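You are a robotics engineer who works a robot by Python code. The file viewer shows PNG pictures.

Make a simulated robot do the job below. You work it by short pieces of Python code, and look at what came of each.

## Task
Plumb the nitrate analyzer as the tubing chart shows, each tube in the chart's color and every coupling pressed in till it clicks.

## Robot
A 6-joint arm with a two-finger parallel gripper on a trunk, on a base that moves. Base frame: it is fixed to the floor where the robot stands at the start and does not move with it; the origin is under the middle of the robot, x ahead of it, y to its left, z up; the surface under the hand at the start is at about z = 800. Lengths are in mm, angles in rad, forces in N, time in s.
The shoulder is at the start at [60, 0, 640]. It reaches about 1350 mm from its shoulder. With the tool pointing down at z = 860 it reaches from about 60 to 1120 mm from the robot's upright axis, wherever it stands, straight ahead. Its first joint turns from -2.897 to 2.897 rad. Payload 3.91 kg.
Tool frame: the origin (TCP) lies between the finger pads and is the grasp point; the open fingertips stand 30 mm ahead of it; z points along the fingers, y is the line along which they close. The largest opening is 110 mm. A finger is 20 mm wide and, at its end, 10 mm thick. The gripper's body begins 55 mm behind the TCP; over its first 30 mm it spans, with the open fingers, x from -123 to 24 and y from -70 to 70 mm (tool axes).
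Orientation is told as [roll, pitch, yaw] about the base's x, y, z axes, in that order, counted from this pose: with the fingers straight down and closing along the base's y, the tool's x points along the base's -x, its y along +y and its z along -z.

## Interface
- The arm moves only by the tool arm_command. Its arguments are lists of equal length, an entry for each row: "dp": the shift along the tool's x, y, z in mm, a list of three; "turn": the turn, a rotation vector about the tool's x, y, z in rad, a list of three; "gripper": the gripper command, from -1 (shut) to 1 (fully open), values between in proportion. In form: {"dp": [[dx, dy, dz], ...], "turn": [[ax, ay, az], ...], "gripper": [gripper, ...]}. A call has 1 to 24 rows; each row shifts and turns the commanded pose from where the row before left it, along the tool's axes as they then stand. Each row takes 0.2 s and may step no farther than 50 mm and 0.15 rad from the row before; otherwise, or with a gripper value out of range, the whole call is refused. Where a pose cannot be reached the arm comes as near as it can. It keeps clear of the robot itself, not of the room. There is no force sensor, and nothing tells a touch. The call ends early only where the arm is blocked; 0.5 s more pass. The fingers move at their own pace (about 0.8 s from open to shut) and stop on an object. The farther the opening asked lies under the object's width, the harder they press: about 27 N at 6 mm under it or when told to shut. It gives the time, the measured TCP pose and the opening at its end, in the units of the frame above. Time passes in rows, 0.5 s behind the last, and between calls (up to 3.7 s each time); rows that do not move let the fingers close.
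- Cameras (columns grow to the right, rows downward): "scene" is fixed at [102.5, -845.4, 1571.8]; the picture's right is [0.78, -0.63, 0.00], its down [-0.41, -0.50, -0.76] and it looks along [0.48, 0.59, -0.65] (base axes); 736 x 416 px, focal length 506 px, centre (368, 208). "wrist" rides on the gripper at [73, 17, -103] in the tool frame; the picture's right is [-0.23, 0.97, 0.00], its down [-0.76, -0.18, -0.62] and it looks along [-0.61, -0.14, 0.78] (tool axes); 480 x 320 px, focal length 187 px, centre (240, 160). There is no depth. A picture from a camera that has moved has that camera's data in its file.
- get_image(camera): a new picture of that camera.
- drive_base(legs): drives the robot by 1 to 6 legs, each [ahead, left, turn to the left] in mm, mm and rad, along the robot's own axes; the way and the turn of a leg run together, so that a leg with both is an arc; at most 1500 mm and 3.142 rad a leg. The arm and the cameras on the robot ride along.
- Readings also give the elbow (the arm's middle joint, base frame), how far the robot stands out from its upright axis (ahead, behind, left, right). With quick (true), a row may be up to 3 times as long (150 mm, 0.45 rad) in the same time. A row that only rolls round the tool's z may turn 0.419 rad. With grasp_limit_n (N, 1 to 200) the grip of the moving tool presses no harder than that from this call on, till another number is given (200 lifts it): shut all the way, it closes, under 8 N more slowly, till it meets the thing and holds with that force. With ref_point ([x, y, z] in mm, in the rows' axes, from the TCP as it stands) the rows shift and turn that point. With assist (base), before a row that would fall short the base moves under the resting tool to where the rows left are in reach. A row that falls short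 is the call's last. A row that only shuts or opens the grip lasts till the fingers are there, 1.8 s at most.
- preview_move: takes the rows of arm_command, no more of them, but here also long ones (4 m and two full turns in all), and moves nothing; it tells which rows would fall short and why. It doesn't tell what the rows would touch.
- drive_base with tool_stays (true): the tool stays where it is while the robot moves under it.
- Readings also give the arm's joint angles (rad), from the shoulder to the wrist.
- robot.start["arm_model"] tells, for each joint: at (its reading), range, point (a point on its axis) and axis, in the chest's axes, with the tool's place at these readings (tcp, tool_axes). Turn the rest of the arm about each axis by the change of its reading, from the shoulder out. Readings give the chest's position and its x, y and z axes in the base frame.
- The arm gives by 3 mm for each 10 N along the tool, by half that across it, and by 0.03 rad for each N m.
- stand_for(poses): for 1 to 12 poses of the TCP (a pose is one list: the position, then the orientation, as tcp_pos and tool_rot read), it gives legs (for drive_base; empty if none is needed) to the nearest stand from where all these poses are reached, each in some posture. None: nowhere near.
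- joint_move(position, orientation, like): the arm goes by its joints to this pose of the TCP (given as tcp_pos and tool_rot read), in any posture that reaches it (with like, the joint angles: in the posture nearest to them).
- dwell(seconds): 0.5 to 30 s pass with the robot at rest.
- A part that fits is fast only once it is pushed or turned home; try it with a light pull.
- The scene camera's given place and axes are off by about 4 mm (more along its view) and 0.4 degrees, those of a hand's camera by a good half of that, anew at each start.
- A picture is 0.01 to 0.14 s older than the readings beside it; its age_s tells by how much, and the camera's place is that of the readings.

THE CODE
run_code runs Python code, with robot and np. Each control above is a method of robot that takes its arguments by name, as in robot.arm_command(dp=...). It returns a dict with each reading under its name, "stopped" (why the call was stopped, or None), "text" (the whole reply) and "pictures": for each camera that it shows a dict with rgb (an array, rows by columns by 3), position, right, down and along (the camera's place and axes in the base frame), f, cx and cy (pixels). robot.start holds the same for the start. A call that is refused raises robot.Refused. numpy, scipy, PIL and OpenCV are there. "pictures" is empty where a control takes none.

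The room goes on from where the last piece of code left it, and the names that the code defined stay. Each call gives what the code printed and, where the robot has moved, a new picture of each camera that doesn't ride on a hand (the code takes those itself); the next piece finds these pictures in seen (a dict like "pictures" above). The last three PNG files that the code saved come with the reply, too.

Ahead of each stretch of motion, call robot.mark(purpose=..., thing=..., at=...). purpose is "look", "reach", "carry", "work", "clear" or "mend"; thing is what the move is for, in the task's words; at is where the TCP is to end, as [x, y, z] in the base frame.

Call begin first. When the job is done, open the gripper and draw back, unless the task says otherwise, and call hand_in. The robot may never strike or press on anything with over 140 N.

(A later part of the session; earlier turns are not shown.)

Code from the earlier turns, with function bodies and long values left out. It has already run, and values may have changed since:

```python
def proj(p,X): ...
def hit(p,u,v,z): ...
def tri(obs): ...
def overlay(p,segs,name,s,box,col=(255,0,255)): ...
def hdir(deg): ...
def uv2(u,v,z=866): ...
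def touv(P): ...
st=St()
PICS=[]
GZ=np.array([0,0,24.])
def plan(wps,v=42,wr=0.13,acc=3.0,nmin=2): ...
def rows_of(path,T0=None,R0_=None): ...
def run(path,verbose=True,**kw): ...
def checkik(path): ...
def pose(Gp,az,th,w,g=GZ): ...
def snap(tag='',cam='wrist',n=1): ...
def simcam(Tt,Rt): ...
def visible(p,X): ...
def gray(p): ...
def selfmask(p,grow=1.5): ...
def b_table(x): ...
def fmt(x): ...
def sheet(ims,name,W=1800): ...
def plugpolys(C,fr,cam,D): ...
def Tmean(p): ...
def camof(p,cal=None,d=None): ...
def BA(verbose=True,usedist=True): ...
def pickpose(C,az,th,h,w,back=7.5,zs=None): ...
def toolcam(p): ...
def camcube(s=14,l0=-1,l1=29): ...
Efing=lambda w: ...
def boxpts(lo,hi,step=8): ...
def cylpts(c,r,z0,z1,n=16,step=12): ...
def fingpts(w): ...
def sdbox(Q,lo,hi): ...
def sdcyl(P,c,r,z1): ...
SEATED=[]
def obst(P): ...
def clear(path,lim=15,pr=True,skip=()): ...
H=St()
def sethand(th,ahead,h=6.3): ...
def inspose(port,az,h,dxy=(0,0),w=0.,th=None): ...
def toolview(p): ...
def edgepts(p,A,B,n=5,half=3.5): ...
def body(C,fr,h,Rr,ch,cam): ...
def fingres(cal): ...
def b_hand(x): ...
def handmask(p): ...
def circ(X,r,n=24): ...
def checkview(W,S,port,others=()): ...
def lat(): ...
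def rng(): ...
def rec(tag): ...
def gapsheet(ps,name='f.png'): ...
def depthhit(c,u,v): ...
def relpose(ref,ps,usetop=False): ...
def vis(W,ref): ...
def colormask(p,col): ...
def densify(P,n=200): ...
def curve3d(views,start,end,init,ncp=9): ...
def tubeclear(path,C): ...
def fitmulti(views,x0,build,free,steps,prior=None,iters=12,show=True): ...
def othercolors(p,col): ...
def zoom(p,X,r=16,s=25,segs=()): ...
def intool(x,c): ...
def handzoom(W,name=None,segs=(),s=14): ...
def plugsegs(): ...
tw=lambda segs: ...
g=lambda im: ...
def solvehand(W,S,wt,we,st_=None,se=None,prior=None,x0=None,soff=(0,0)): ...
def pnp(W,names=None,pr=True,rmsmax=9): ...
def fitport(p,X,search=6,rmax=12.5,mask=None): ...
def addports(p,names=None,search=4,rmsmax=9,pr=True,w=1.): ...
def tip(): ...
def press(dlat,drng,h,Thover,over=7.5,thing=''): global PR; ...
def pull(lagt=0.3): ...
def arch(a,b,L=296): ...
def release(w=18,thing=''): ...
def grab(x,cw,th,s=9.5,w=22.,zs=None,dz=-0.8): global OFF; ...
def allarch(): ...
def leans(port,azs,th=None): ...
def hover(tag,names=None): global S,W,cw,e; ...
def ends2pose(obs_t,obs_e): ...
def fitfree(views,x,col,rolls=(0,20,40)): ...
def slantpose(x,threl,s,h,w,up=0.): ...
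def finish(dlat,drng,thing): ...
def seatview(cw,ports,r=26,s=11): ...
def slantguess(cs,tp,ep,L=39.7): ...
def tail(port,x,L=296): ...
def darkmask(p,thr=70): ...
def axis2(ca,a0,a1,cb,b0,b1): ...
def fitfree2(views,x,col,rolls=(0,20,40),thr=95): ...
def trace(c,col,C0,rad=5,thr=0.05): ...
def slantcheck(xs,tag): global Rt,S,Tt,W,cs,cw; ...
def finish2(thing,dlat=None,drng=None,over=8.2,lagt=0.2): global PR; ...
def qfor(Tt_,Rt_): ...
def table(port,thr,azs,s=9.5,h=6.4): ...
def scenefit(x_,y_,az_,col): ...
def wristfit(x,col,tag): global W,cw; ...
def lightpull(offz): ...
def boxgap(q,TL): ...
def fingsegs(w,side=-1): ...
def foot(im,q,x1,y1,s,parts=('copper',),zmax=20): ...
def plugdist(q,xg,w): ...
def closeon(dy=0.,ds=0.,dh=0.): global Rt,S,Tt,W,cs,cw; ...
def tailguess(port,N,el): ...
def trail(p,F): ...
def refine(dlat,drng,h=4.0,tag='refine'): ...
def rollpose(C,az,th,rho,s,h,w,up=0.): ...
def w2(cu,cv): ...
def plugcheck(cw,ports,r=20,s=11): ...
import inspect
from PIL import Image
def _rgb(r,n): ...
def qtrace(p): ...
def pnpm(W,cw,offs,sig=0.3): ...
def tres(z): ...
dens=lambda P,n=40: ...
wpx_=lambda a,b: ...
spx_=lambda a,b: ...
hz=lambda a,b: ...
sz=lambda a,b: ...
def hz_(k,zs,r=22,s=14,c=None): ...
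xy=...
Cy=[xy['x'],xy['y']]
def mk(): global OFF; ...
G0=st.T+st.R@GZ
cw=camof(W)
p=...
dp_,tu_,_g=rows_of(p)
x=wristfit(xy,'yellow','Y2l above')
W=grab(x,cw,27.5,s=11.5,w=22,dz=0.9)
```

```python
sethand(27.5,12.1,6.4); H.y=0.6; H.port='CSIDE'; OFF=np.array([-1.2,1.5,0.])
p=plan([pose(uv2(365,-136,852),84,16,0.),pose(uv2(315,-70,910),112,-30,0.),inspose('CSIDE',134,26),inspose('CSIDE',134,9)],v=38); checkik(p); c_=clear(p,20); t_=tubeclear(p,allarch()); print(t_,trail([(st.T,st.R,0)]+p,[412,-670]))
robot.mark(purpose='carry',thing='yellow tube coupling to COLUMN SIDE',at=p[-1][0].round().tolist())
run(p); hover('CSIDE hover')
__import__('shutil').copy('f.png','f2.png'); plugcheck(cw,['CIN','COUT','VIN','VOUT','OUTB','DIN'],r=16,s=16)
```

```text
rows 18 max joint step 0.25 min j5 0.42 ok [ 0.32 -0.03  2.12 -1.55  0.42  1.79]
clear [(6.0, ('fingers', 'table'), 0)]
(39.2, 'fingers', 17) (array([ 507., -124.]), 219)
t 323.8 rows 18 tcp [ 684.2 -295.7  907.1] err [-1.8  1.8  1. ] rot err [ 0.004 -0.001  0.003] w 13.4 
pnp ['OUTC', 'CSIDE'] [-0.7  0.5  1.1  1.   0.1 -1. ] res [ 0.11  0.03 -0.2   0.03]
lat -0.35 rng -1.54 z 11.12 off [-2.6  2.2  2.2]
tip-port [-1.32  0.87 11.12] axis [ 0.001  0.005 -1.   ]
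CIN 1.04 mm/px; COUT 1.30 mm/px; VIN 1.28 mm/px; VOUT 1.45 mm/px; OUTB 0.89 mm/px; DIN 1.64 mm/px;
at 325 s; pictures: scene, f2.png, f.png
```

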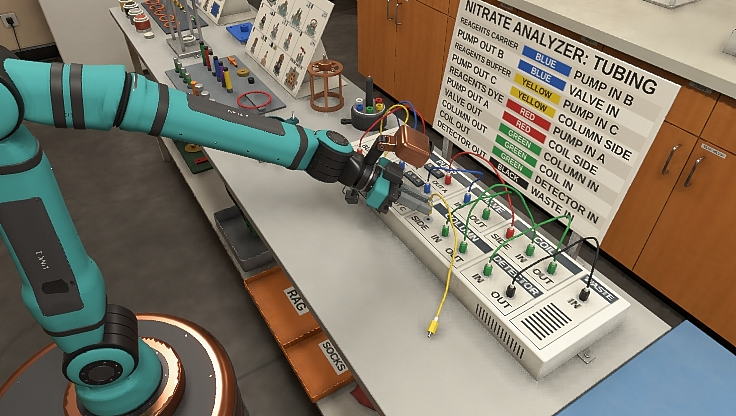

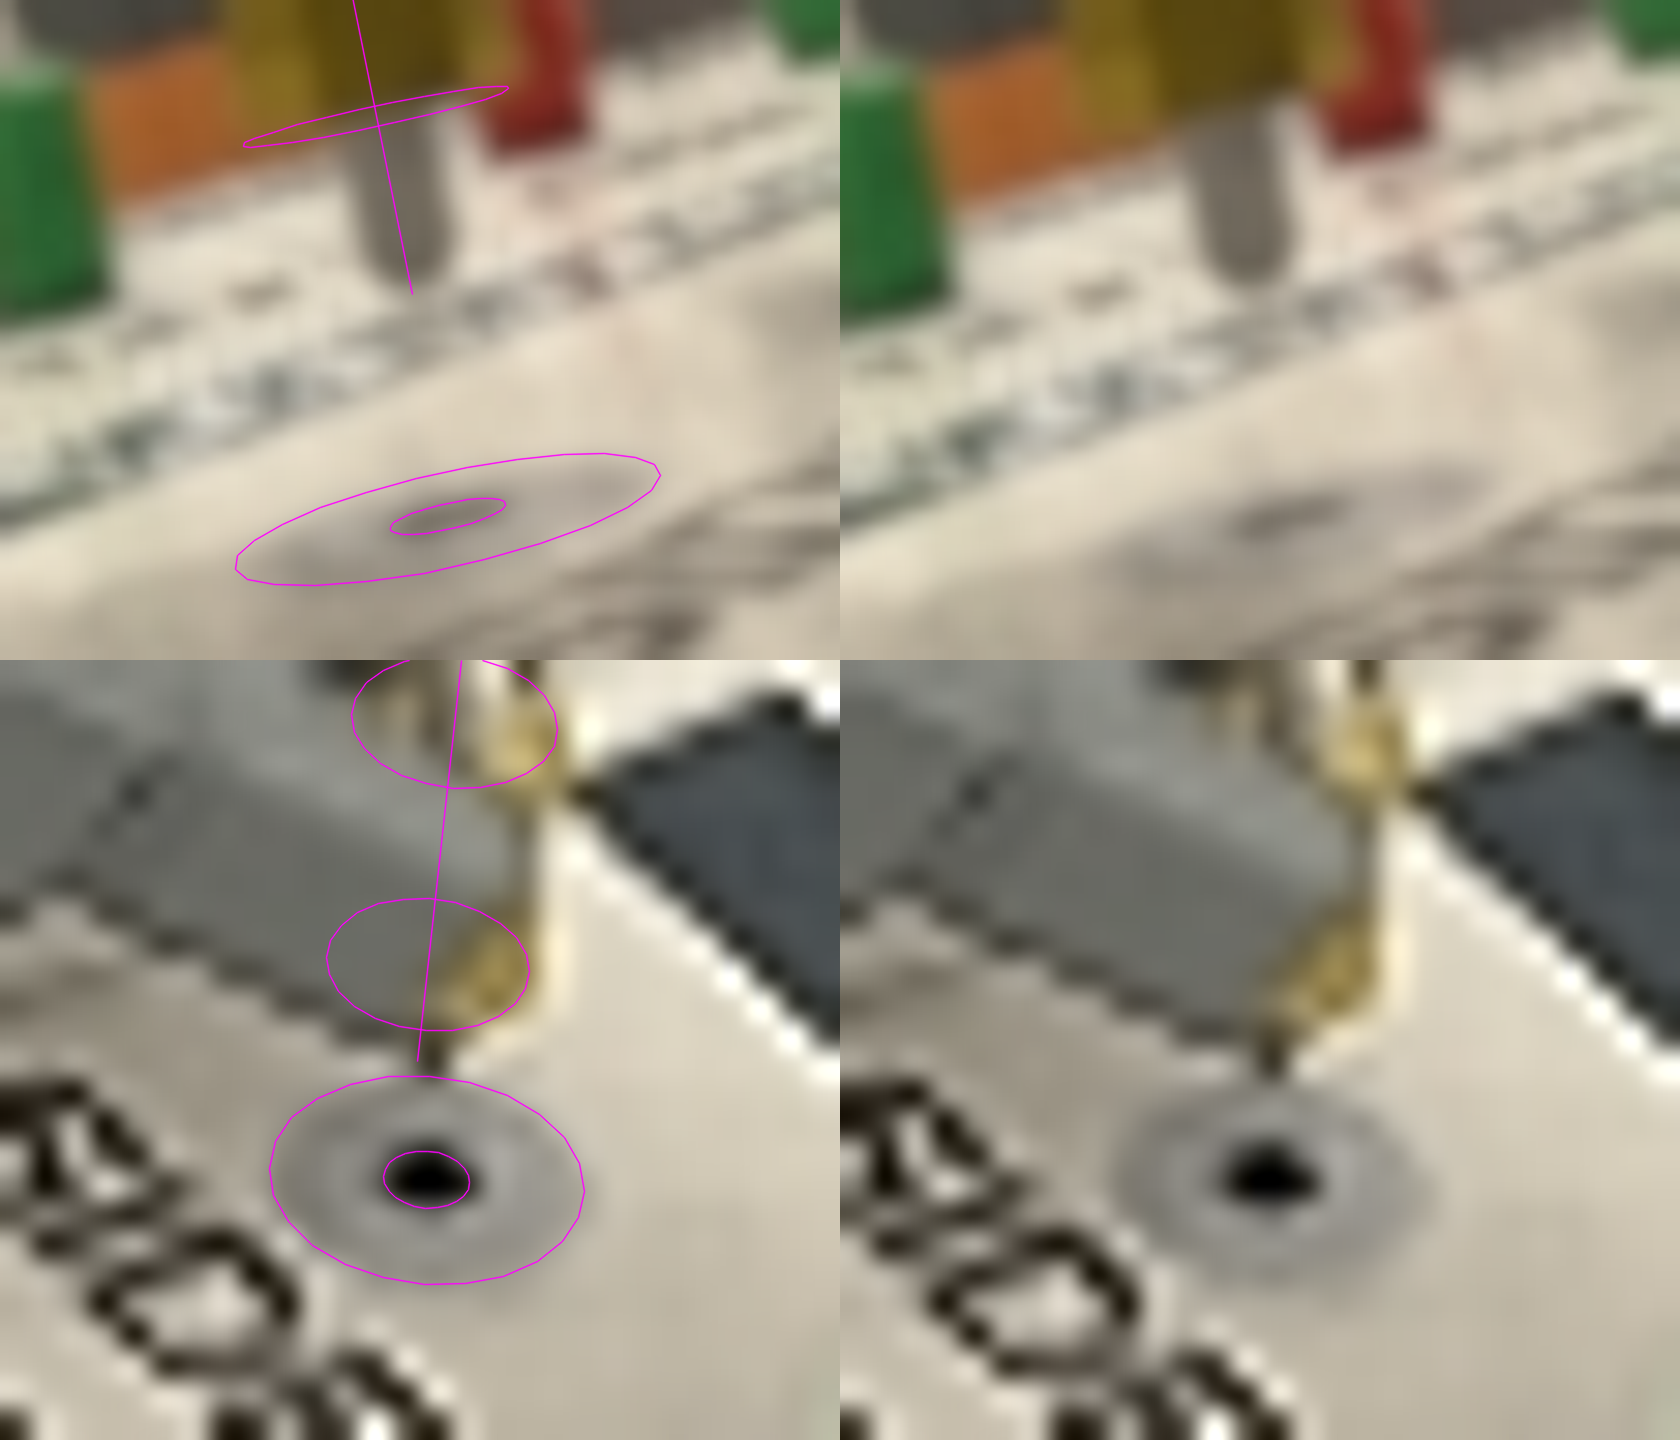

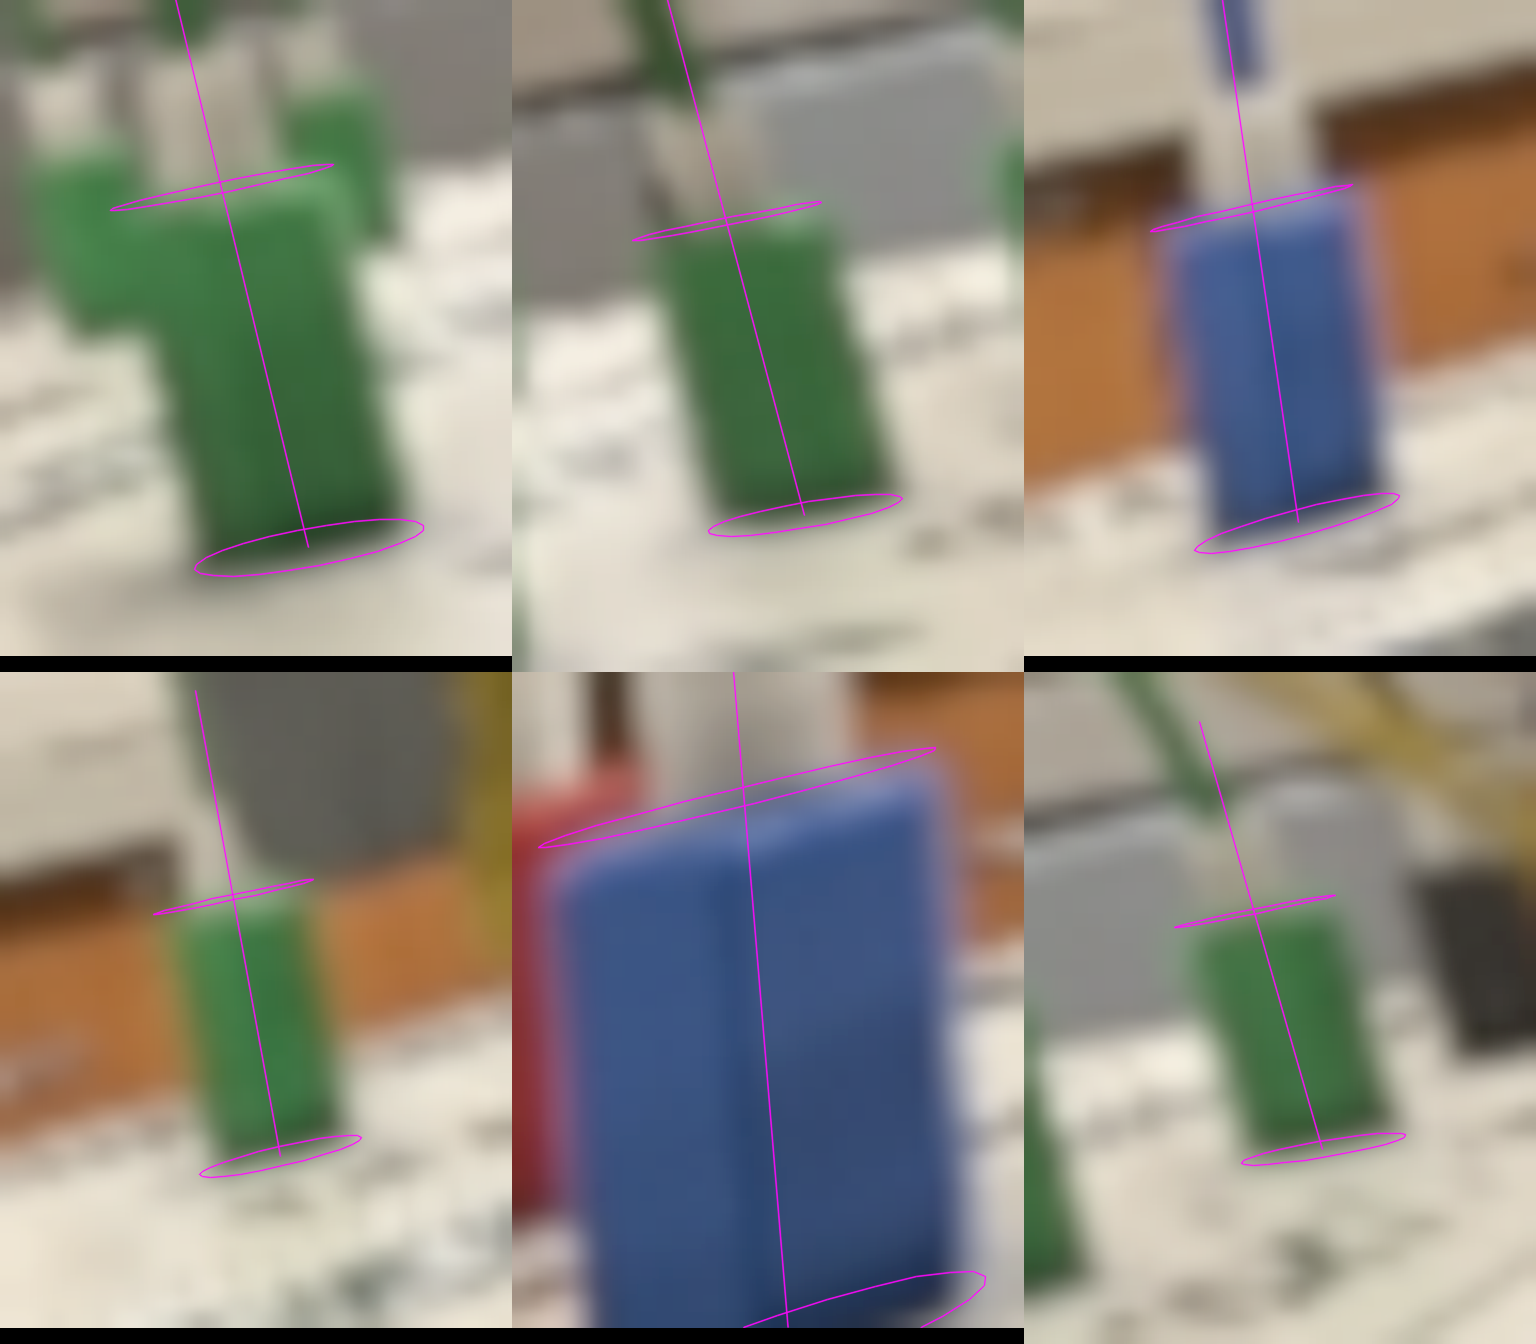

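```python
finish2('yellow coupling at COLUMN SIDE',dlat=0.4,drng=1.25,lagt=0.3)
__import__('shutil').copy('f.png','f2.png')
ws=[p_ for p_ in PICS if p_['cam']=='wrist'][-3:]; sheet([g(handzoom(w_,None,plugsegs(),9)) for w_ in ws],'f.png',1700)
```

```text
e lat -0.35 rng -1.54 h 11.12 -> 0.40 1.25 az 134.0
press cmd z 880.0 lag 6.98 lat -0.12 rng -3.58 pitch -0.0182 tip [ 0.38  0.01 -9.6 ] w 13.4
pull cmd z 887.5 lag -0.82 lat -0.26 rng -2.88 pitch -0.0022 tip [  0.34  -0.17 -10.29] w 13.4
at 328 s; pictures: scene, f2.png, f.png
```

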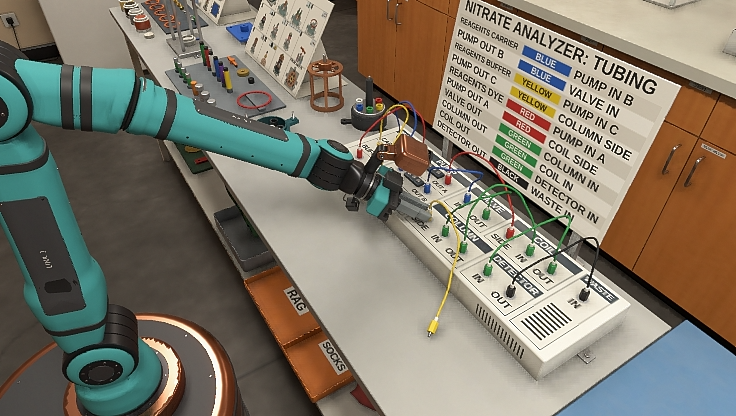

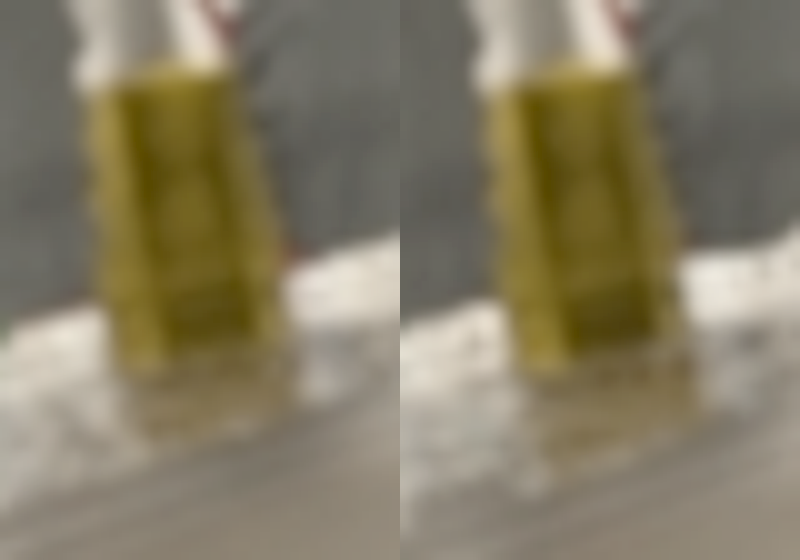

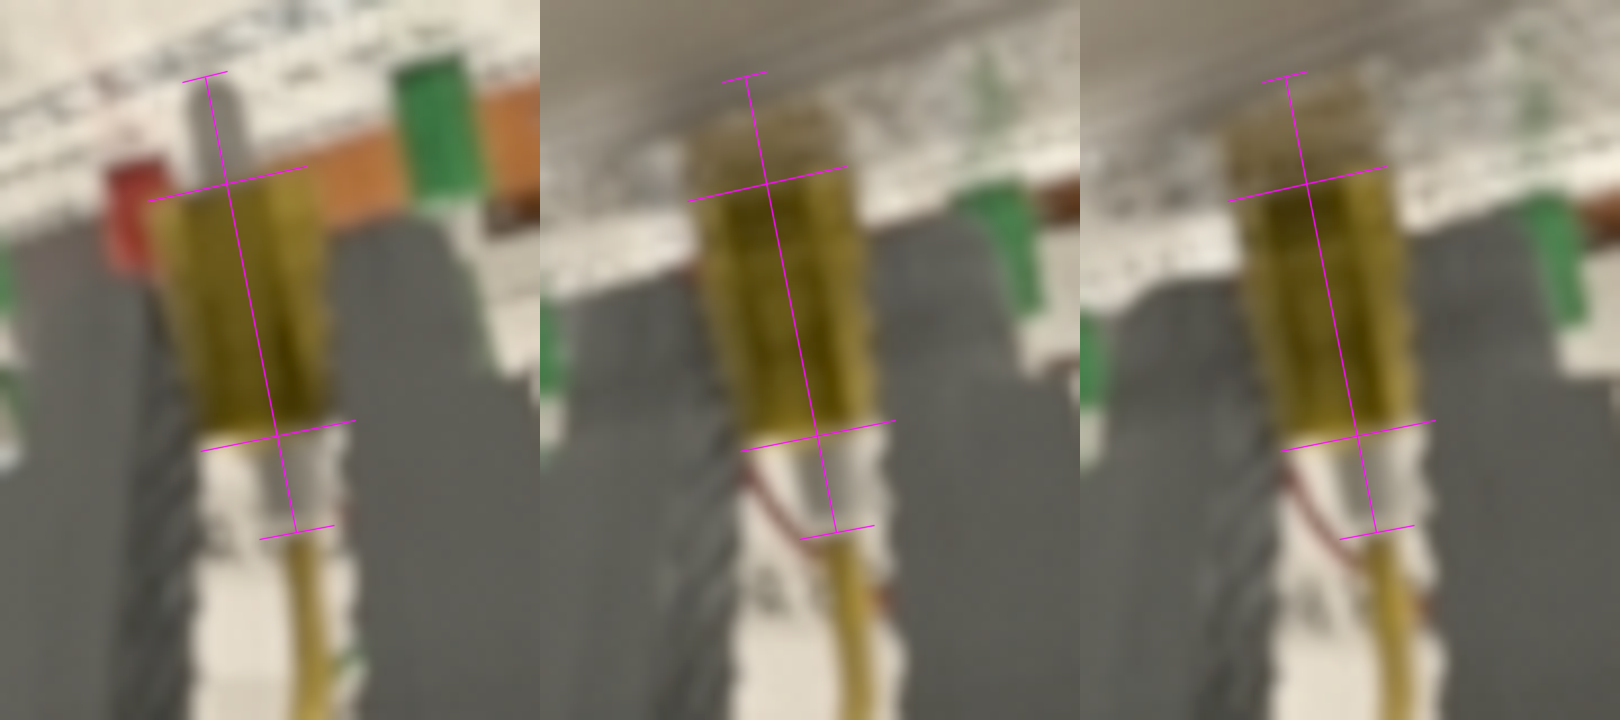

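```python
S=snap('Y2r','scene',n=8); cs=camof(S)
sheet([overlay(cs,[],None,25,(416,310,450,344))],'f.png')
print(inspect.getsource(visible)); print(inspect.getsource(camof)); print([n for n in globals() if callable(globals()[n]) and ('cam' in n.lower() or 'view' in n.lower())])
```

```text
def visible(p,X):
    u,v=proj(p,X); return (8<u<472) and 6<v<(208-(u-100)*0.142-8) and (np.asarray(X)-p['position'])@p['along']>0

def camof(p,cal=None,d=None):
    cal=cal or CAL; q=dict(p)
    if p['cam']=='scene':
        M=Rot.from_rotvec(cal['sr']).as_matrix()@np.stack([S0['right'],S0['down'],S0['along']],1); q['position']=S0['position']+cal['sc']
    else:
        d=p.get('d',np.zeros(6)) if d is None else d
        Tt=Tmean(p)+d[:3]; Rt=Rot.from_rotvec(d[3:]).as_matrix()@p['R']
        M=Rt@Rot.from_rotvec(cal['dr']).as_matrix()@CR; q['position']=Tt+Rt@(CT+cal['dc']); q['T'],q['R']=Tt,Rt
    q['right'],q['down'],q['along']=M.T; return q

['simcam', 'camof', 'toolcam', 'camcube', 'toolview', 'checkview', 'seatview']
at 328 s; pictures: f.png
```

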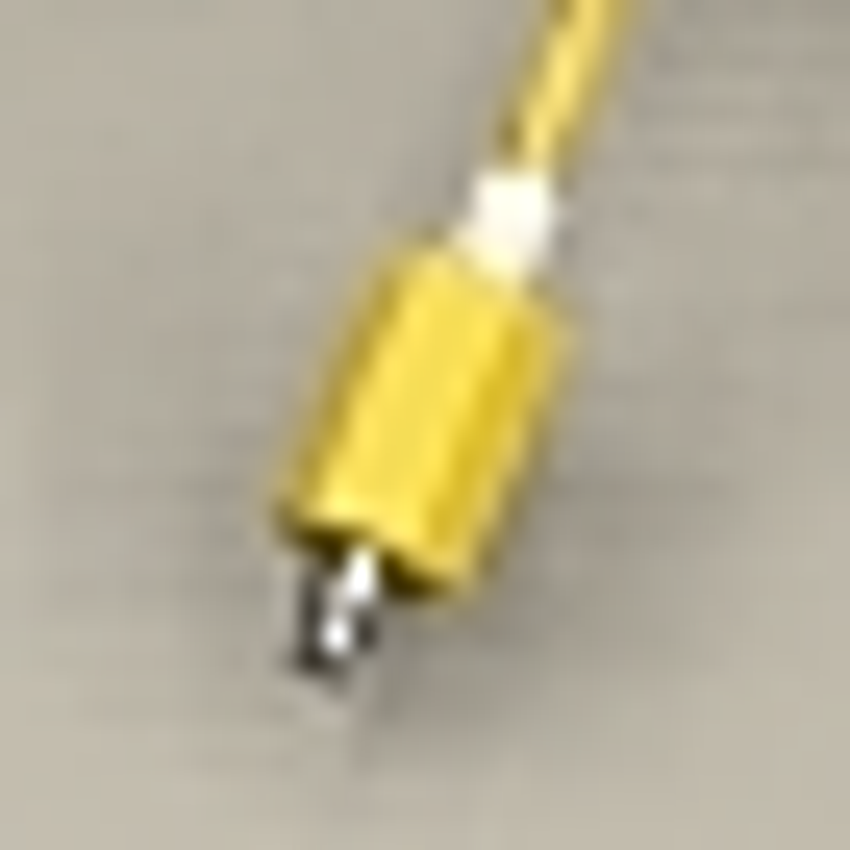

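```python
f_=lambda a,b:(416+a/25-.5,310+b/25-.5)
x0=slantguess(cs,f_(318,672),f_(522,182)); print(fmt(x0),touv(np.array([x0['x'],x0['y'],0])))
C0=np.array([x0['x'],x0['y'],x0['z']])
x1=dict(x0,el=-28.); TAILY=tail('CSIDE',x0)
for (u,v,z,az,th) in [(420,-120,880,150,-28),(430,-130,870,155,-25),(440,-130,875,160,-22),(425,-125,865,150,-25),(450,-135,870,165,-20)]:
    q=pose(uv2(u,v,z),az,th,26); c=simcam(q[0],q[1]); d=C0-c['position']
    print((u,v,z,az,th),proj(c,C0).round(),visible(c,C0),'dist %.0f az %.0f el %.0f'%(np.linalg.norm(d),np.degrees(np.arctan2(d[1],d[0]))%360,np.degrees(np.arcsin(d[2]/np.linalg.norm(d)))),tubeclear([q],TAILY),qfor(q[0],q[1]).round(2))
```

```text
{'x': 542.05, 'y': -494.31, 'z': 818.61, 'az': 195.08, 'el': -54.16, 'roll': 0.0} [523.255 -85.89 ]
(420, -120, 880, 150, -28) [186. 134.] True dist 260 az 303 el -32 (90.7, 'copper', 0) [ 0.74 -0.13  0.    2.06  0.15  0.73 -0.3 ]
(430, -130, 870, 155, -25) [191. 143.] True dist 252 az 309 el -33 (81.7, 'copper', 0) [ 0.78 -0.11  0.    2.05  0.2   0.79 -0.45]
(440, -130, 875, 160, -22) [192. 138.] True dist 247 az 314 el -37 (78.7, 'copper', 0) [ 0.8  -0.08  0.    2.01  0.21  0.88 -0.56]
(425, -125, 865, 150, -25) [192. 147.] True dist 252 az 305 el -31 (75.3, 'copper', 0) [ 0.75 -0.11  0.    2.06  0.14  0.77 -0.3 ]
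(450, -135, 870, 165, -20) [195. 142.] True dist 240 az 319 el -37 (72.9, 'copper', 0) [ 0.82 -0.06  0.    1.99  0.23  0.93 -0.67]
at 328 s; pictures: none, as the robot has not moved
```

```python
N=hit(cs,*f_(325,660),802.4); E=None
for el in (-15,-20,-25,-30):
    # collar end on its ray at the height that this slant gives
    E=hit(cs,*f_(522,182),802.4-38.5*np.sin(np.radians(el))); d=N-E; print(el,np.linalg.norm(d).round(1),np.degrees(np.arctan2(d[1],d[0])).round()%360)
E=hit(cs,*f_(522,182),802.4+38.5*np.sin(np.radians(24))); a=(N-E)/np.linalg.norm(N-E); C0=N-19*a
x0=dict(x=C0[0],y=C0[1],z=C0[2],az=np.degrees(np.arctan2(a[1],a[0]))%360,el=-24.,roll=0.); print(fmt(x0),touv(C0)); TAILY=tail('CSIDE',x0)
sheet([overlay(cs,list(zip(TAILY[:-1],TAILY[1:])),None,5,(380,180,520,350))],'f.png')
sv=(st.T.copy(),st.R.copy(),st.w); OFFs=OFF.copy()
def mk():
    back=(st.T-st.R[:,2]*36+[0,0,2],st.R,18)
    return plan([back,pose(uv2(335,-55,905),136,-46,26),pose(uv2(462,-140,865),158,-22,26)],v=42)
st.T=st.T+[0,0,-0.7]; SEATED.append('CSIDE'); p=mk(); checkik(p); clear(p,30); print(tubeclear(p,allarch()),tubeclear(p[2:],TAILY))
c=simcam(p[-1][0],p[-1][1]); print(proj(c,C0),visible(c,C0),np.linalg.norm(C0-c['position']))
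for i,q in enumerate(p): print(i,touv(q[0]).round(),q[0][2].round(),tubeclear([q],TAILY)[:2],end=' | ')
SEATED.pop(); st.T,st.R,st.w=sv
```

```text
-15 39.8 205.0
-20 38.5 204.0
-25 37.5 203.0
-30 37.0 202.0
{'x': 547.7, 'y': -490.04, 'z': 810.3, 'az': 203.5, 'el': -24.0, 'roll': 0.0} [518.342 -80.792]
rows 11 max joint step 0.46 min j5 0.41 ok [ 0.84 -0.07  2.01  0.22  0.86 -0.57]
clear [(-1.7, ('fingers', 'plugs'), 0), (9.5, ('fingers', 'analyzer'), 0)]
(43.9, 'fingers', 0) (42.6, 'fingers', 0)
[218.589 139.073] True 243.7869648747286
0 [304.  29.] 892.0 (8.3, 'fingers') | 1 [291.  14.] 904.0 (21.8, 'fingers') | 2 [299. -19.] 913.0 (42.6, 'fingers') | 3 [311. -47.] 919.0 (64.0, 'fingers') | 4 [327. -72.] 922.0 (88.7, 'fingers') | 5 [349. -97.] 921.0 (115.2, 'fingers') | 6 [ 376. -117.] 916.0 (122.7, 'fingers') | 7 [ 405. -132.] 908.0 (114.5, 'fingers') | 8 [ 433. -143.] 898.0 (99.9, 'fingers') | 9 [ 451. -147.] 891.0 (90.7, 'fingers') | 10 [ 460. -149.] 887.0 (87.2, 'fingers') |
at 328 s; pictures: f.png
```

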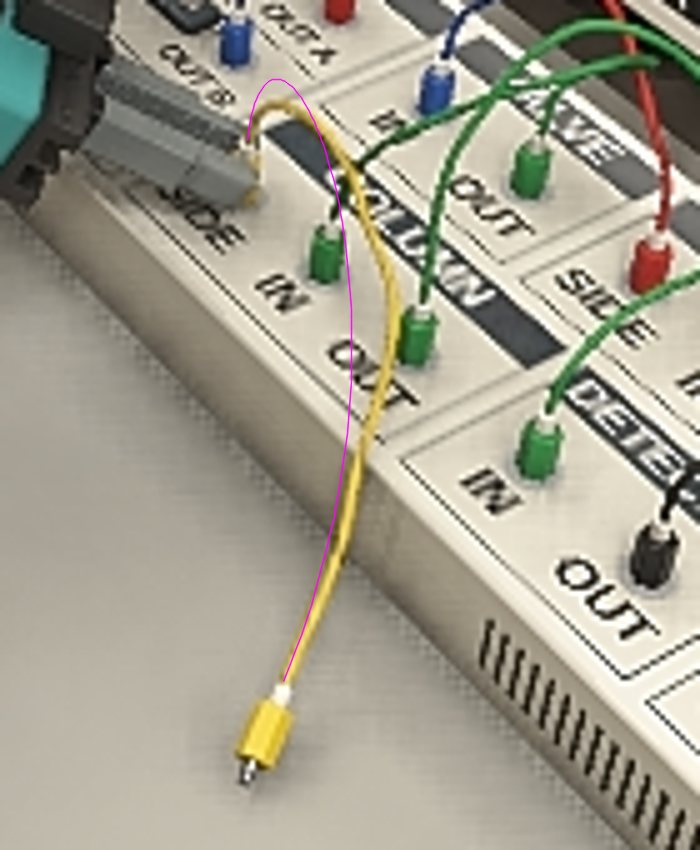

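```python
release(18,'yellow coupling at COLUMN SIDE'); OFF=np.array([-1.8,1.5,1.0])
back=(st.T-st.R[:,2]*36+[0,0,2],st.R,18)
p=plan([back,pose(uv2(335,-55,903),133,-42,26),pose(uv2(478,-125,864),152,-19,26)],v=37,wr=0.1); checkik(p); print(tubeclear(p[2:],TAILY))
c=simcam(p[-1][0],p[-1][1]); print(proj(c,C0),visible(c,C0),np.linalg.norm(C0-c['position']))
robot.mark(purpose='reach',thing='second yellow tube coupling',at=slantpose(x0,28,11,6,26)[0].round().tolist()); run(p)
W=snap('Y2r',n=6); S=snap('Y2r','scene',n=6); cw=camof(W); cs=camof(S)
sheet([zoom(cw,C0,30,14,[]),zoom(cs,C0,17,25,[])],'f.png',1800)
```

```text
w 17.4
rows 13 max joint step 0.32 min j5 0.43 ok [ 0.82 -0.02  1.96  0.14  0.89 -0.4 ]
(39.9, 'fingers', 0)
[228.998 132.672] True 227.6324078146207
t 331.4 rows 13 tcp [ 498.9 -439.7  887.7] err [-2.8  1.3  1. ] rot err [ 0.003 -0.003  0.002] w 25.9 
box (199, 104, 259, 164) 14
box (415, 309, 449, 343) 25
at 331 s; pictures: scene, f.png
```

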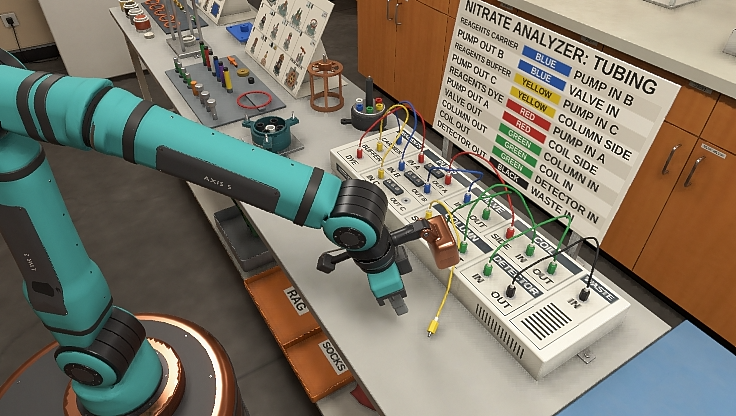

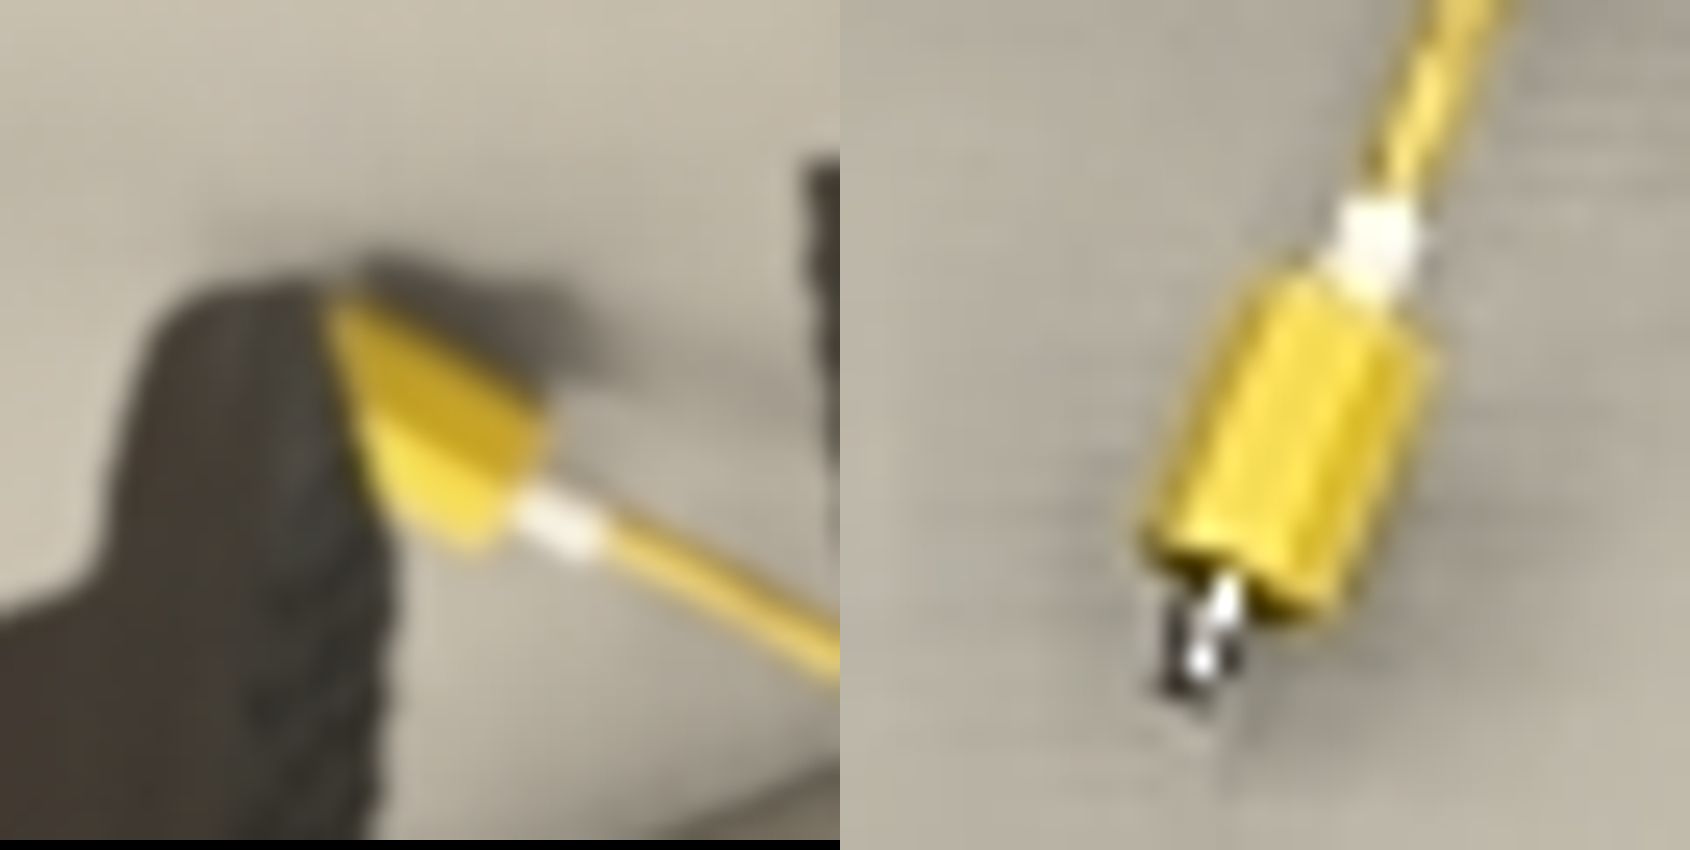

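```python
w_=lambda a,b:(199+a/14-.5,104+b/14-.5); s_=lambda a,b:(415+(a-840)/25-.5,309+b/25-.5)
print(axis2(cw,w_(605-300,538-171),w_(605,538),cs,s_(1183,697),s_(1387,207)))
Ec,r_=tri([(cw,*w_(605,538)),(cs,*s_(1387,207))]); print(Ec,r_)
az_,el_=axis2(cw,w_(605-300,538-171),w_(605,538),cs,s_(1183,697),s_(1387,207)); a=hdir(az_)*np.cos(np.radians(el_))+[0,0,np.sin(np.radians(el_))]; Cc=Ec+19.7*a; print(Cc,Ec+39.7*a)
xe=dict(x=Cc[0],y=Cc[1],z=Cc[2],az=az_,el=el_,roll=0.); xf=fitfree2([cw,cs],xe,'yellow')
```

```text
(np.float64(203.82302685956742), np.float64(-21.553579465745166))
[ 562.758 -483.522  818.076] [array([0.3, 0.2]), array([-0.1,  0.2])]
[ 545.997 -490.923  810.839] [ 528.98  -498.436  803.491]
{'x': 546.85, 'y': -492.18, 'z': 810.15, 'az': 203.34, 'el': -23.03, 'roll': 9.72, 'rms': [11.22, 21.88], 'sd': [0.24, 0.18, 0.25, 0.75, 1.39, 2.3]}
{'x': 546.92, 'y': -492.13, 'z': 810.08, 'az': 203.27, 'el': -23.32, 'roll': 9.22, 'rms': [11.18, 22.14], 'sd': [0.25, 0.17, 0.24, 0.74, 1.24, 2.02]}
{'x': 546.98, 'y': -491.97, 'z': 809.94, 'az': 202.93, 'el': -23.94, 'roll': 67.99, 'rms': [11.24, 21.84], 'sd': [0.26, 0.21, 0.29, 0.76, 1.27, 2.43]}
at 331 s; pictures: f.png
```

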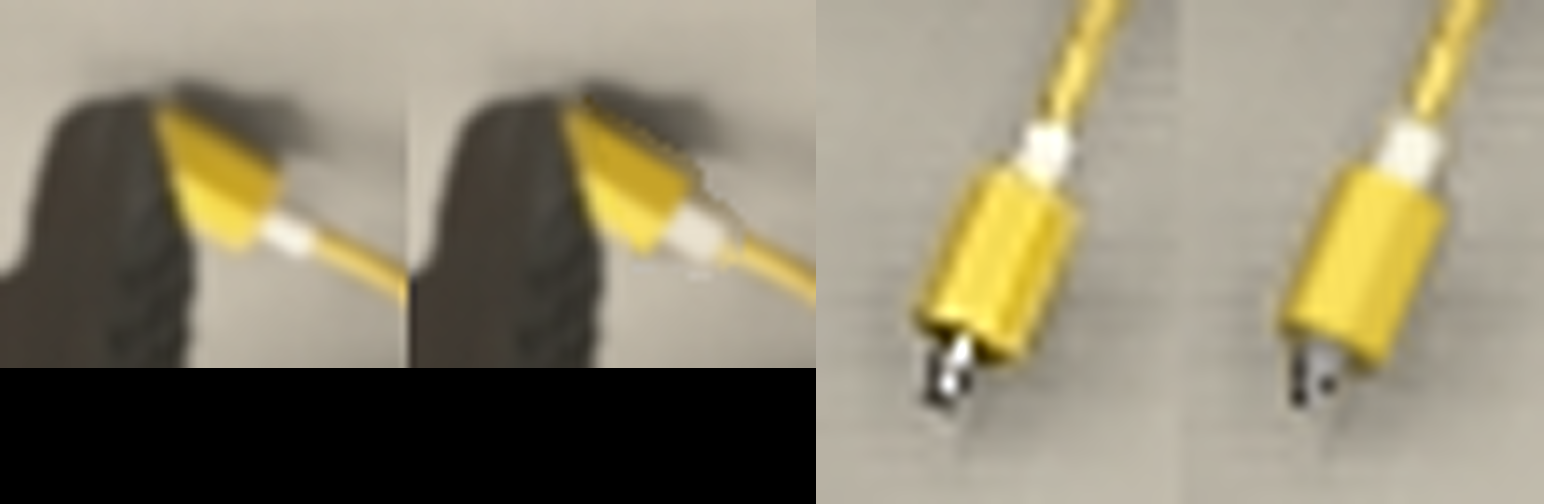

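```python
xs=dict(x=546.4,y=-491.5,z=810.3,az=203.5,el=-22.,roll=0.)
# visible run of the tube, from both cameras
TAILY=tail('CSIDE',xs)
for thr in (20,22,24,26,28):
    q=slantpose(xs,thr,12,6,25); print(thr,clear([q],40,pr=False)[:4],tubeclear([q],allarch()),tubeclear([q],TAILY[:-14]))
for thr in (20,23): table('OUTC',thr,[185,190,200,210,220],s=12)
Image.fromarray(W['rgb']).resize((1440,960),Image.LANCZOS).rotate(180).save('w_now.png')
sheet([overlay(cw,list(zip(TAILY[:-1],TAILY[1:])),None,3,(0,0,480,320))[::-1,::-1]],'w_now.png',1500)
```

```text
20 [(8.5, ('fingers', 'table'), 0), (14.9, ('copper', 'plugs'), 0), (30.1, ('copper', 'analyzer'), 0)] (22.7, 'copper', 0) (13.4, 'copper', 0)
22 [(9.2, ('fingers', 'table'), 0), (13.6, ('copper', 'plugs'), 0), (27.2, ('copper', 'analyzer'), 0)] (22.6, 'copper', 0) (9.2, 'copper', 0)
24 [(9.2, ('fingers', 'table'), 0), (13.6, ('copper', 'plugs'), 0), (23.2, ('copper', 'analyzer'), 0)] (22.6, 'copper', 0) (5.6, 'copper', 0)
26 [(9.2, ('fingers', 'table'), 0), (13.4, ('copper', 'plugs'), 0), (19.1, ('copper', 'analyzer'), 0)] (22.6, 'copper', 0) (2.9, 'copper', 0)
28 [(9.2, ('fingers', 'table'), 0), (13.4, ('copper', 'plugs'), 0), (14.9, ('copper', 'analyzer'), 0), (39.0, ('body', 'analyzer'), 0)] (22.5, 'copper', 0) (3.3, 'copper', 0)
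OUTC 20 185: j0.61/1.9 fin-blo 5 t51 | 190: j0.71/1.8 fin-blo 5 t50 | 200: j0.88/1.6 fin-blo 6 t47 | 210: j1.05/1.5 fin-blo 7 t45 | 220: j1.21/1.4 fin-blo 8 t35
OUTC 23 185: j0.58/1.7 fin-blo 5 t51 | 190: j0.67/1.7 fin-blo 5 t50 | 200: j0.86/1.5 fin-blo 6 t47 | 210: j1.03/1.4 fin-blo 7 t45 | 220: j1.19/1.3 fin-blo 8 t35
at 331 s; pictures: w_now.png
```

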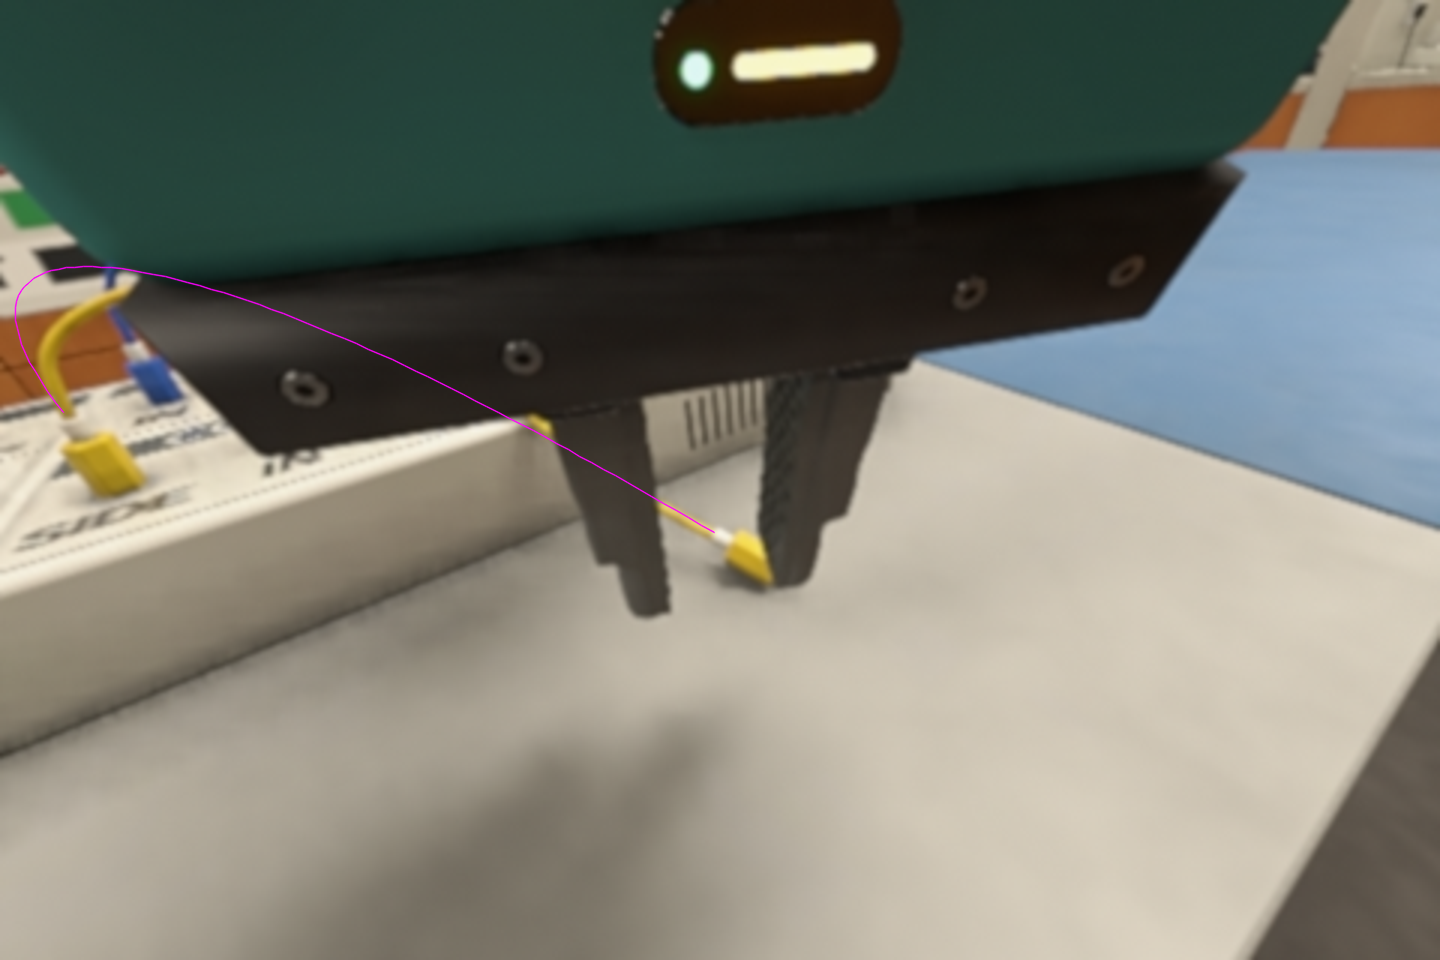

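```python
OFF=np.array([-1.5,1.2,0.8]); xg=dict(xs,az=206.)
p=plan([slantpose(dict(xs,az=200.),17,12,6,25,up=42),slantpose(xg,21,12,6,25,up=18),slantpose(xg,21,12,6,25)],v=18,wr=0.11); checkik(p); c_=clear(p,20); t_=tubeclear(p,allarch()); print(t_,tubeclear(p,TAILY[:-10]))
if t_[0]>10 and all(a[0]>7 for a in c_):
    run(p); slantcheck(xs,'Y2r at')
```

```text
rows 13 max joint step 0.12 min j5 0.90 ok [ 0.79  0.21  1.75  0.02  1.17 -1.25]
clear [(8.9, ('fingers', 'table'), 12), (19.2, ('copper', 'plugs'), 12)]
(26.2, 'copper', 9) (10.0, 'copper', 12)
t 334.4 rows 13 tcp [ 550.3 -487.7  838.1] err [-0.2  3.7 -0.2] rot err [ 0.003 -0.001  0.004] w 25.9 
box (417, 312, 445, 340) 30
{'s': 13.08, 'h': 7.66, 'y': -2.03, 'th': 20.94, 'yaw': 2.5}
at 334 s; pictures: scene, f.png
```

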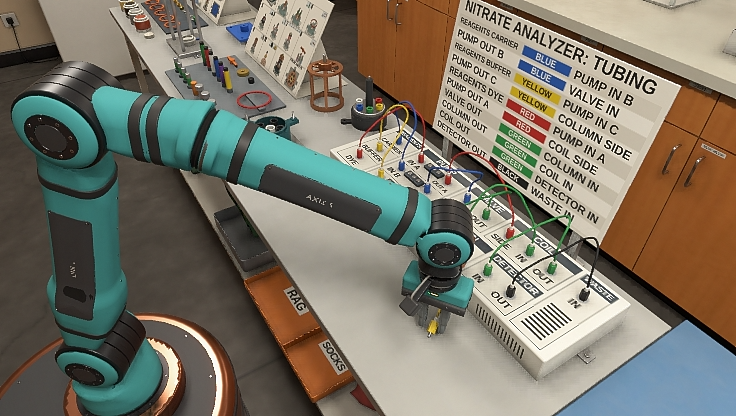

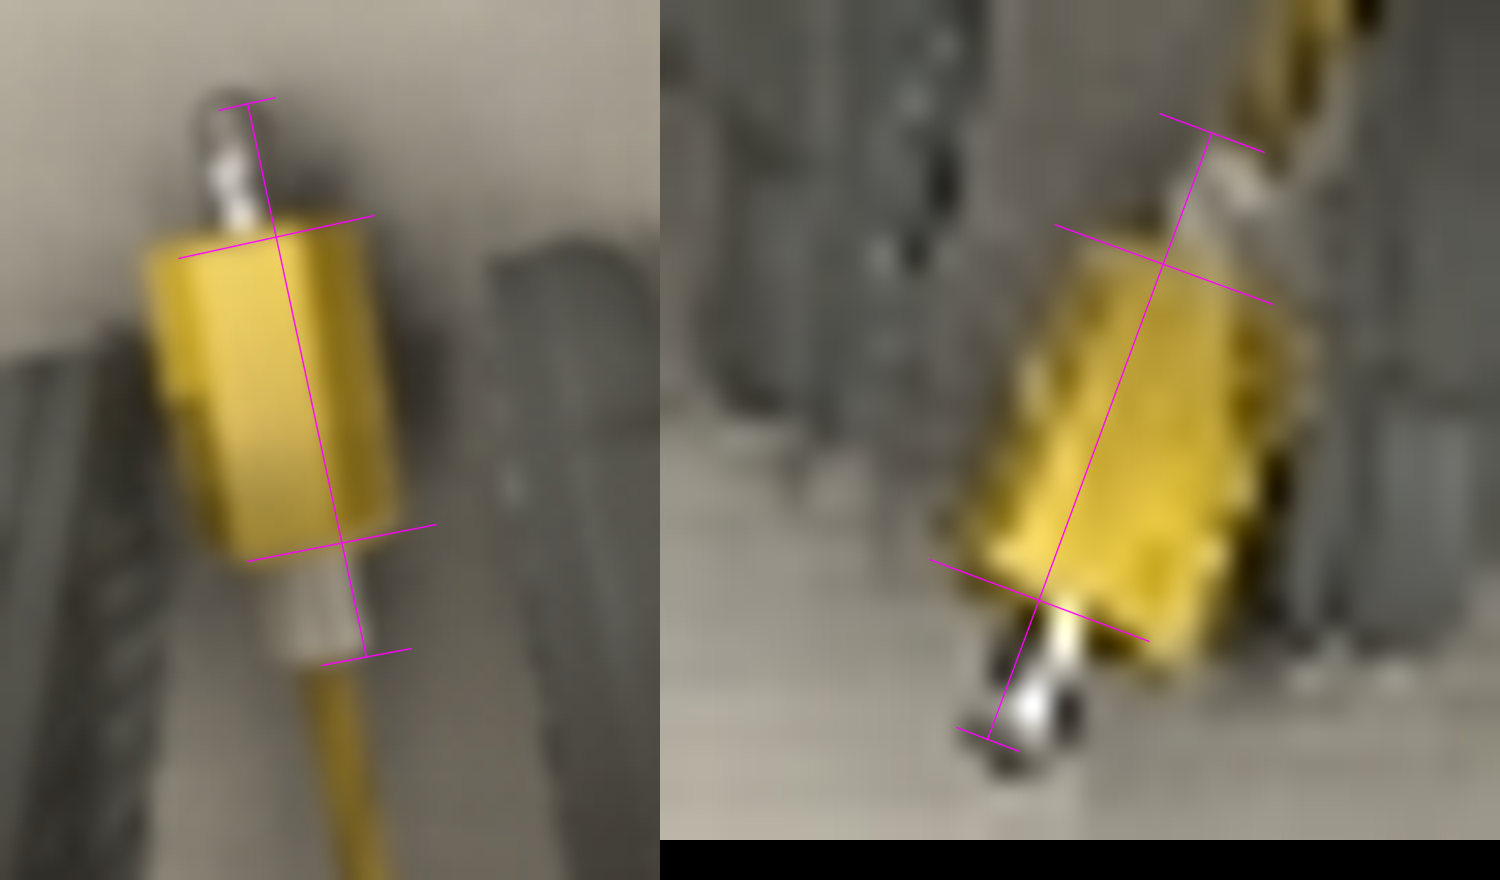

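```python
sethand(21,12.8,7.2); closeon(-2.3,0.,0.)
print({k:round(float(v),2) for k,v in intool(xs,cw).items()})
```

```text
width 13.6
box (418, 313, 446, 341) 30
{'s': 12.82, 'h': 7.08, 'y': 0.43, 'th': 20.94, 'yaw': 2.46}
at 335 s; pictures: scene, f.png
```

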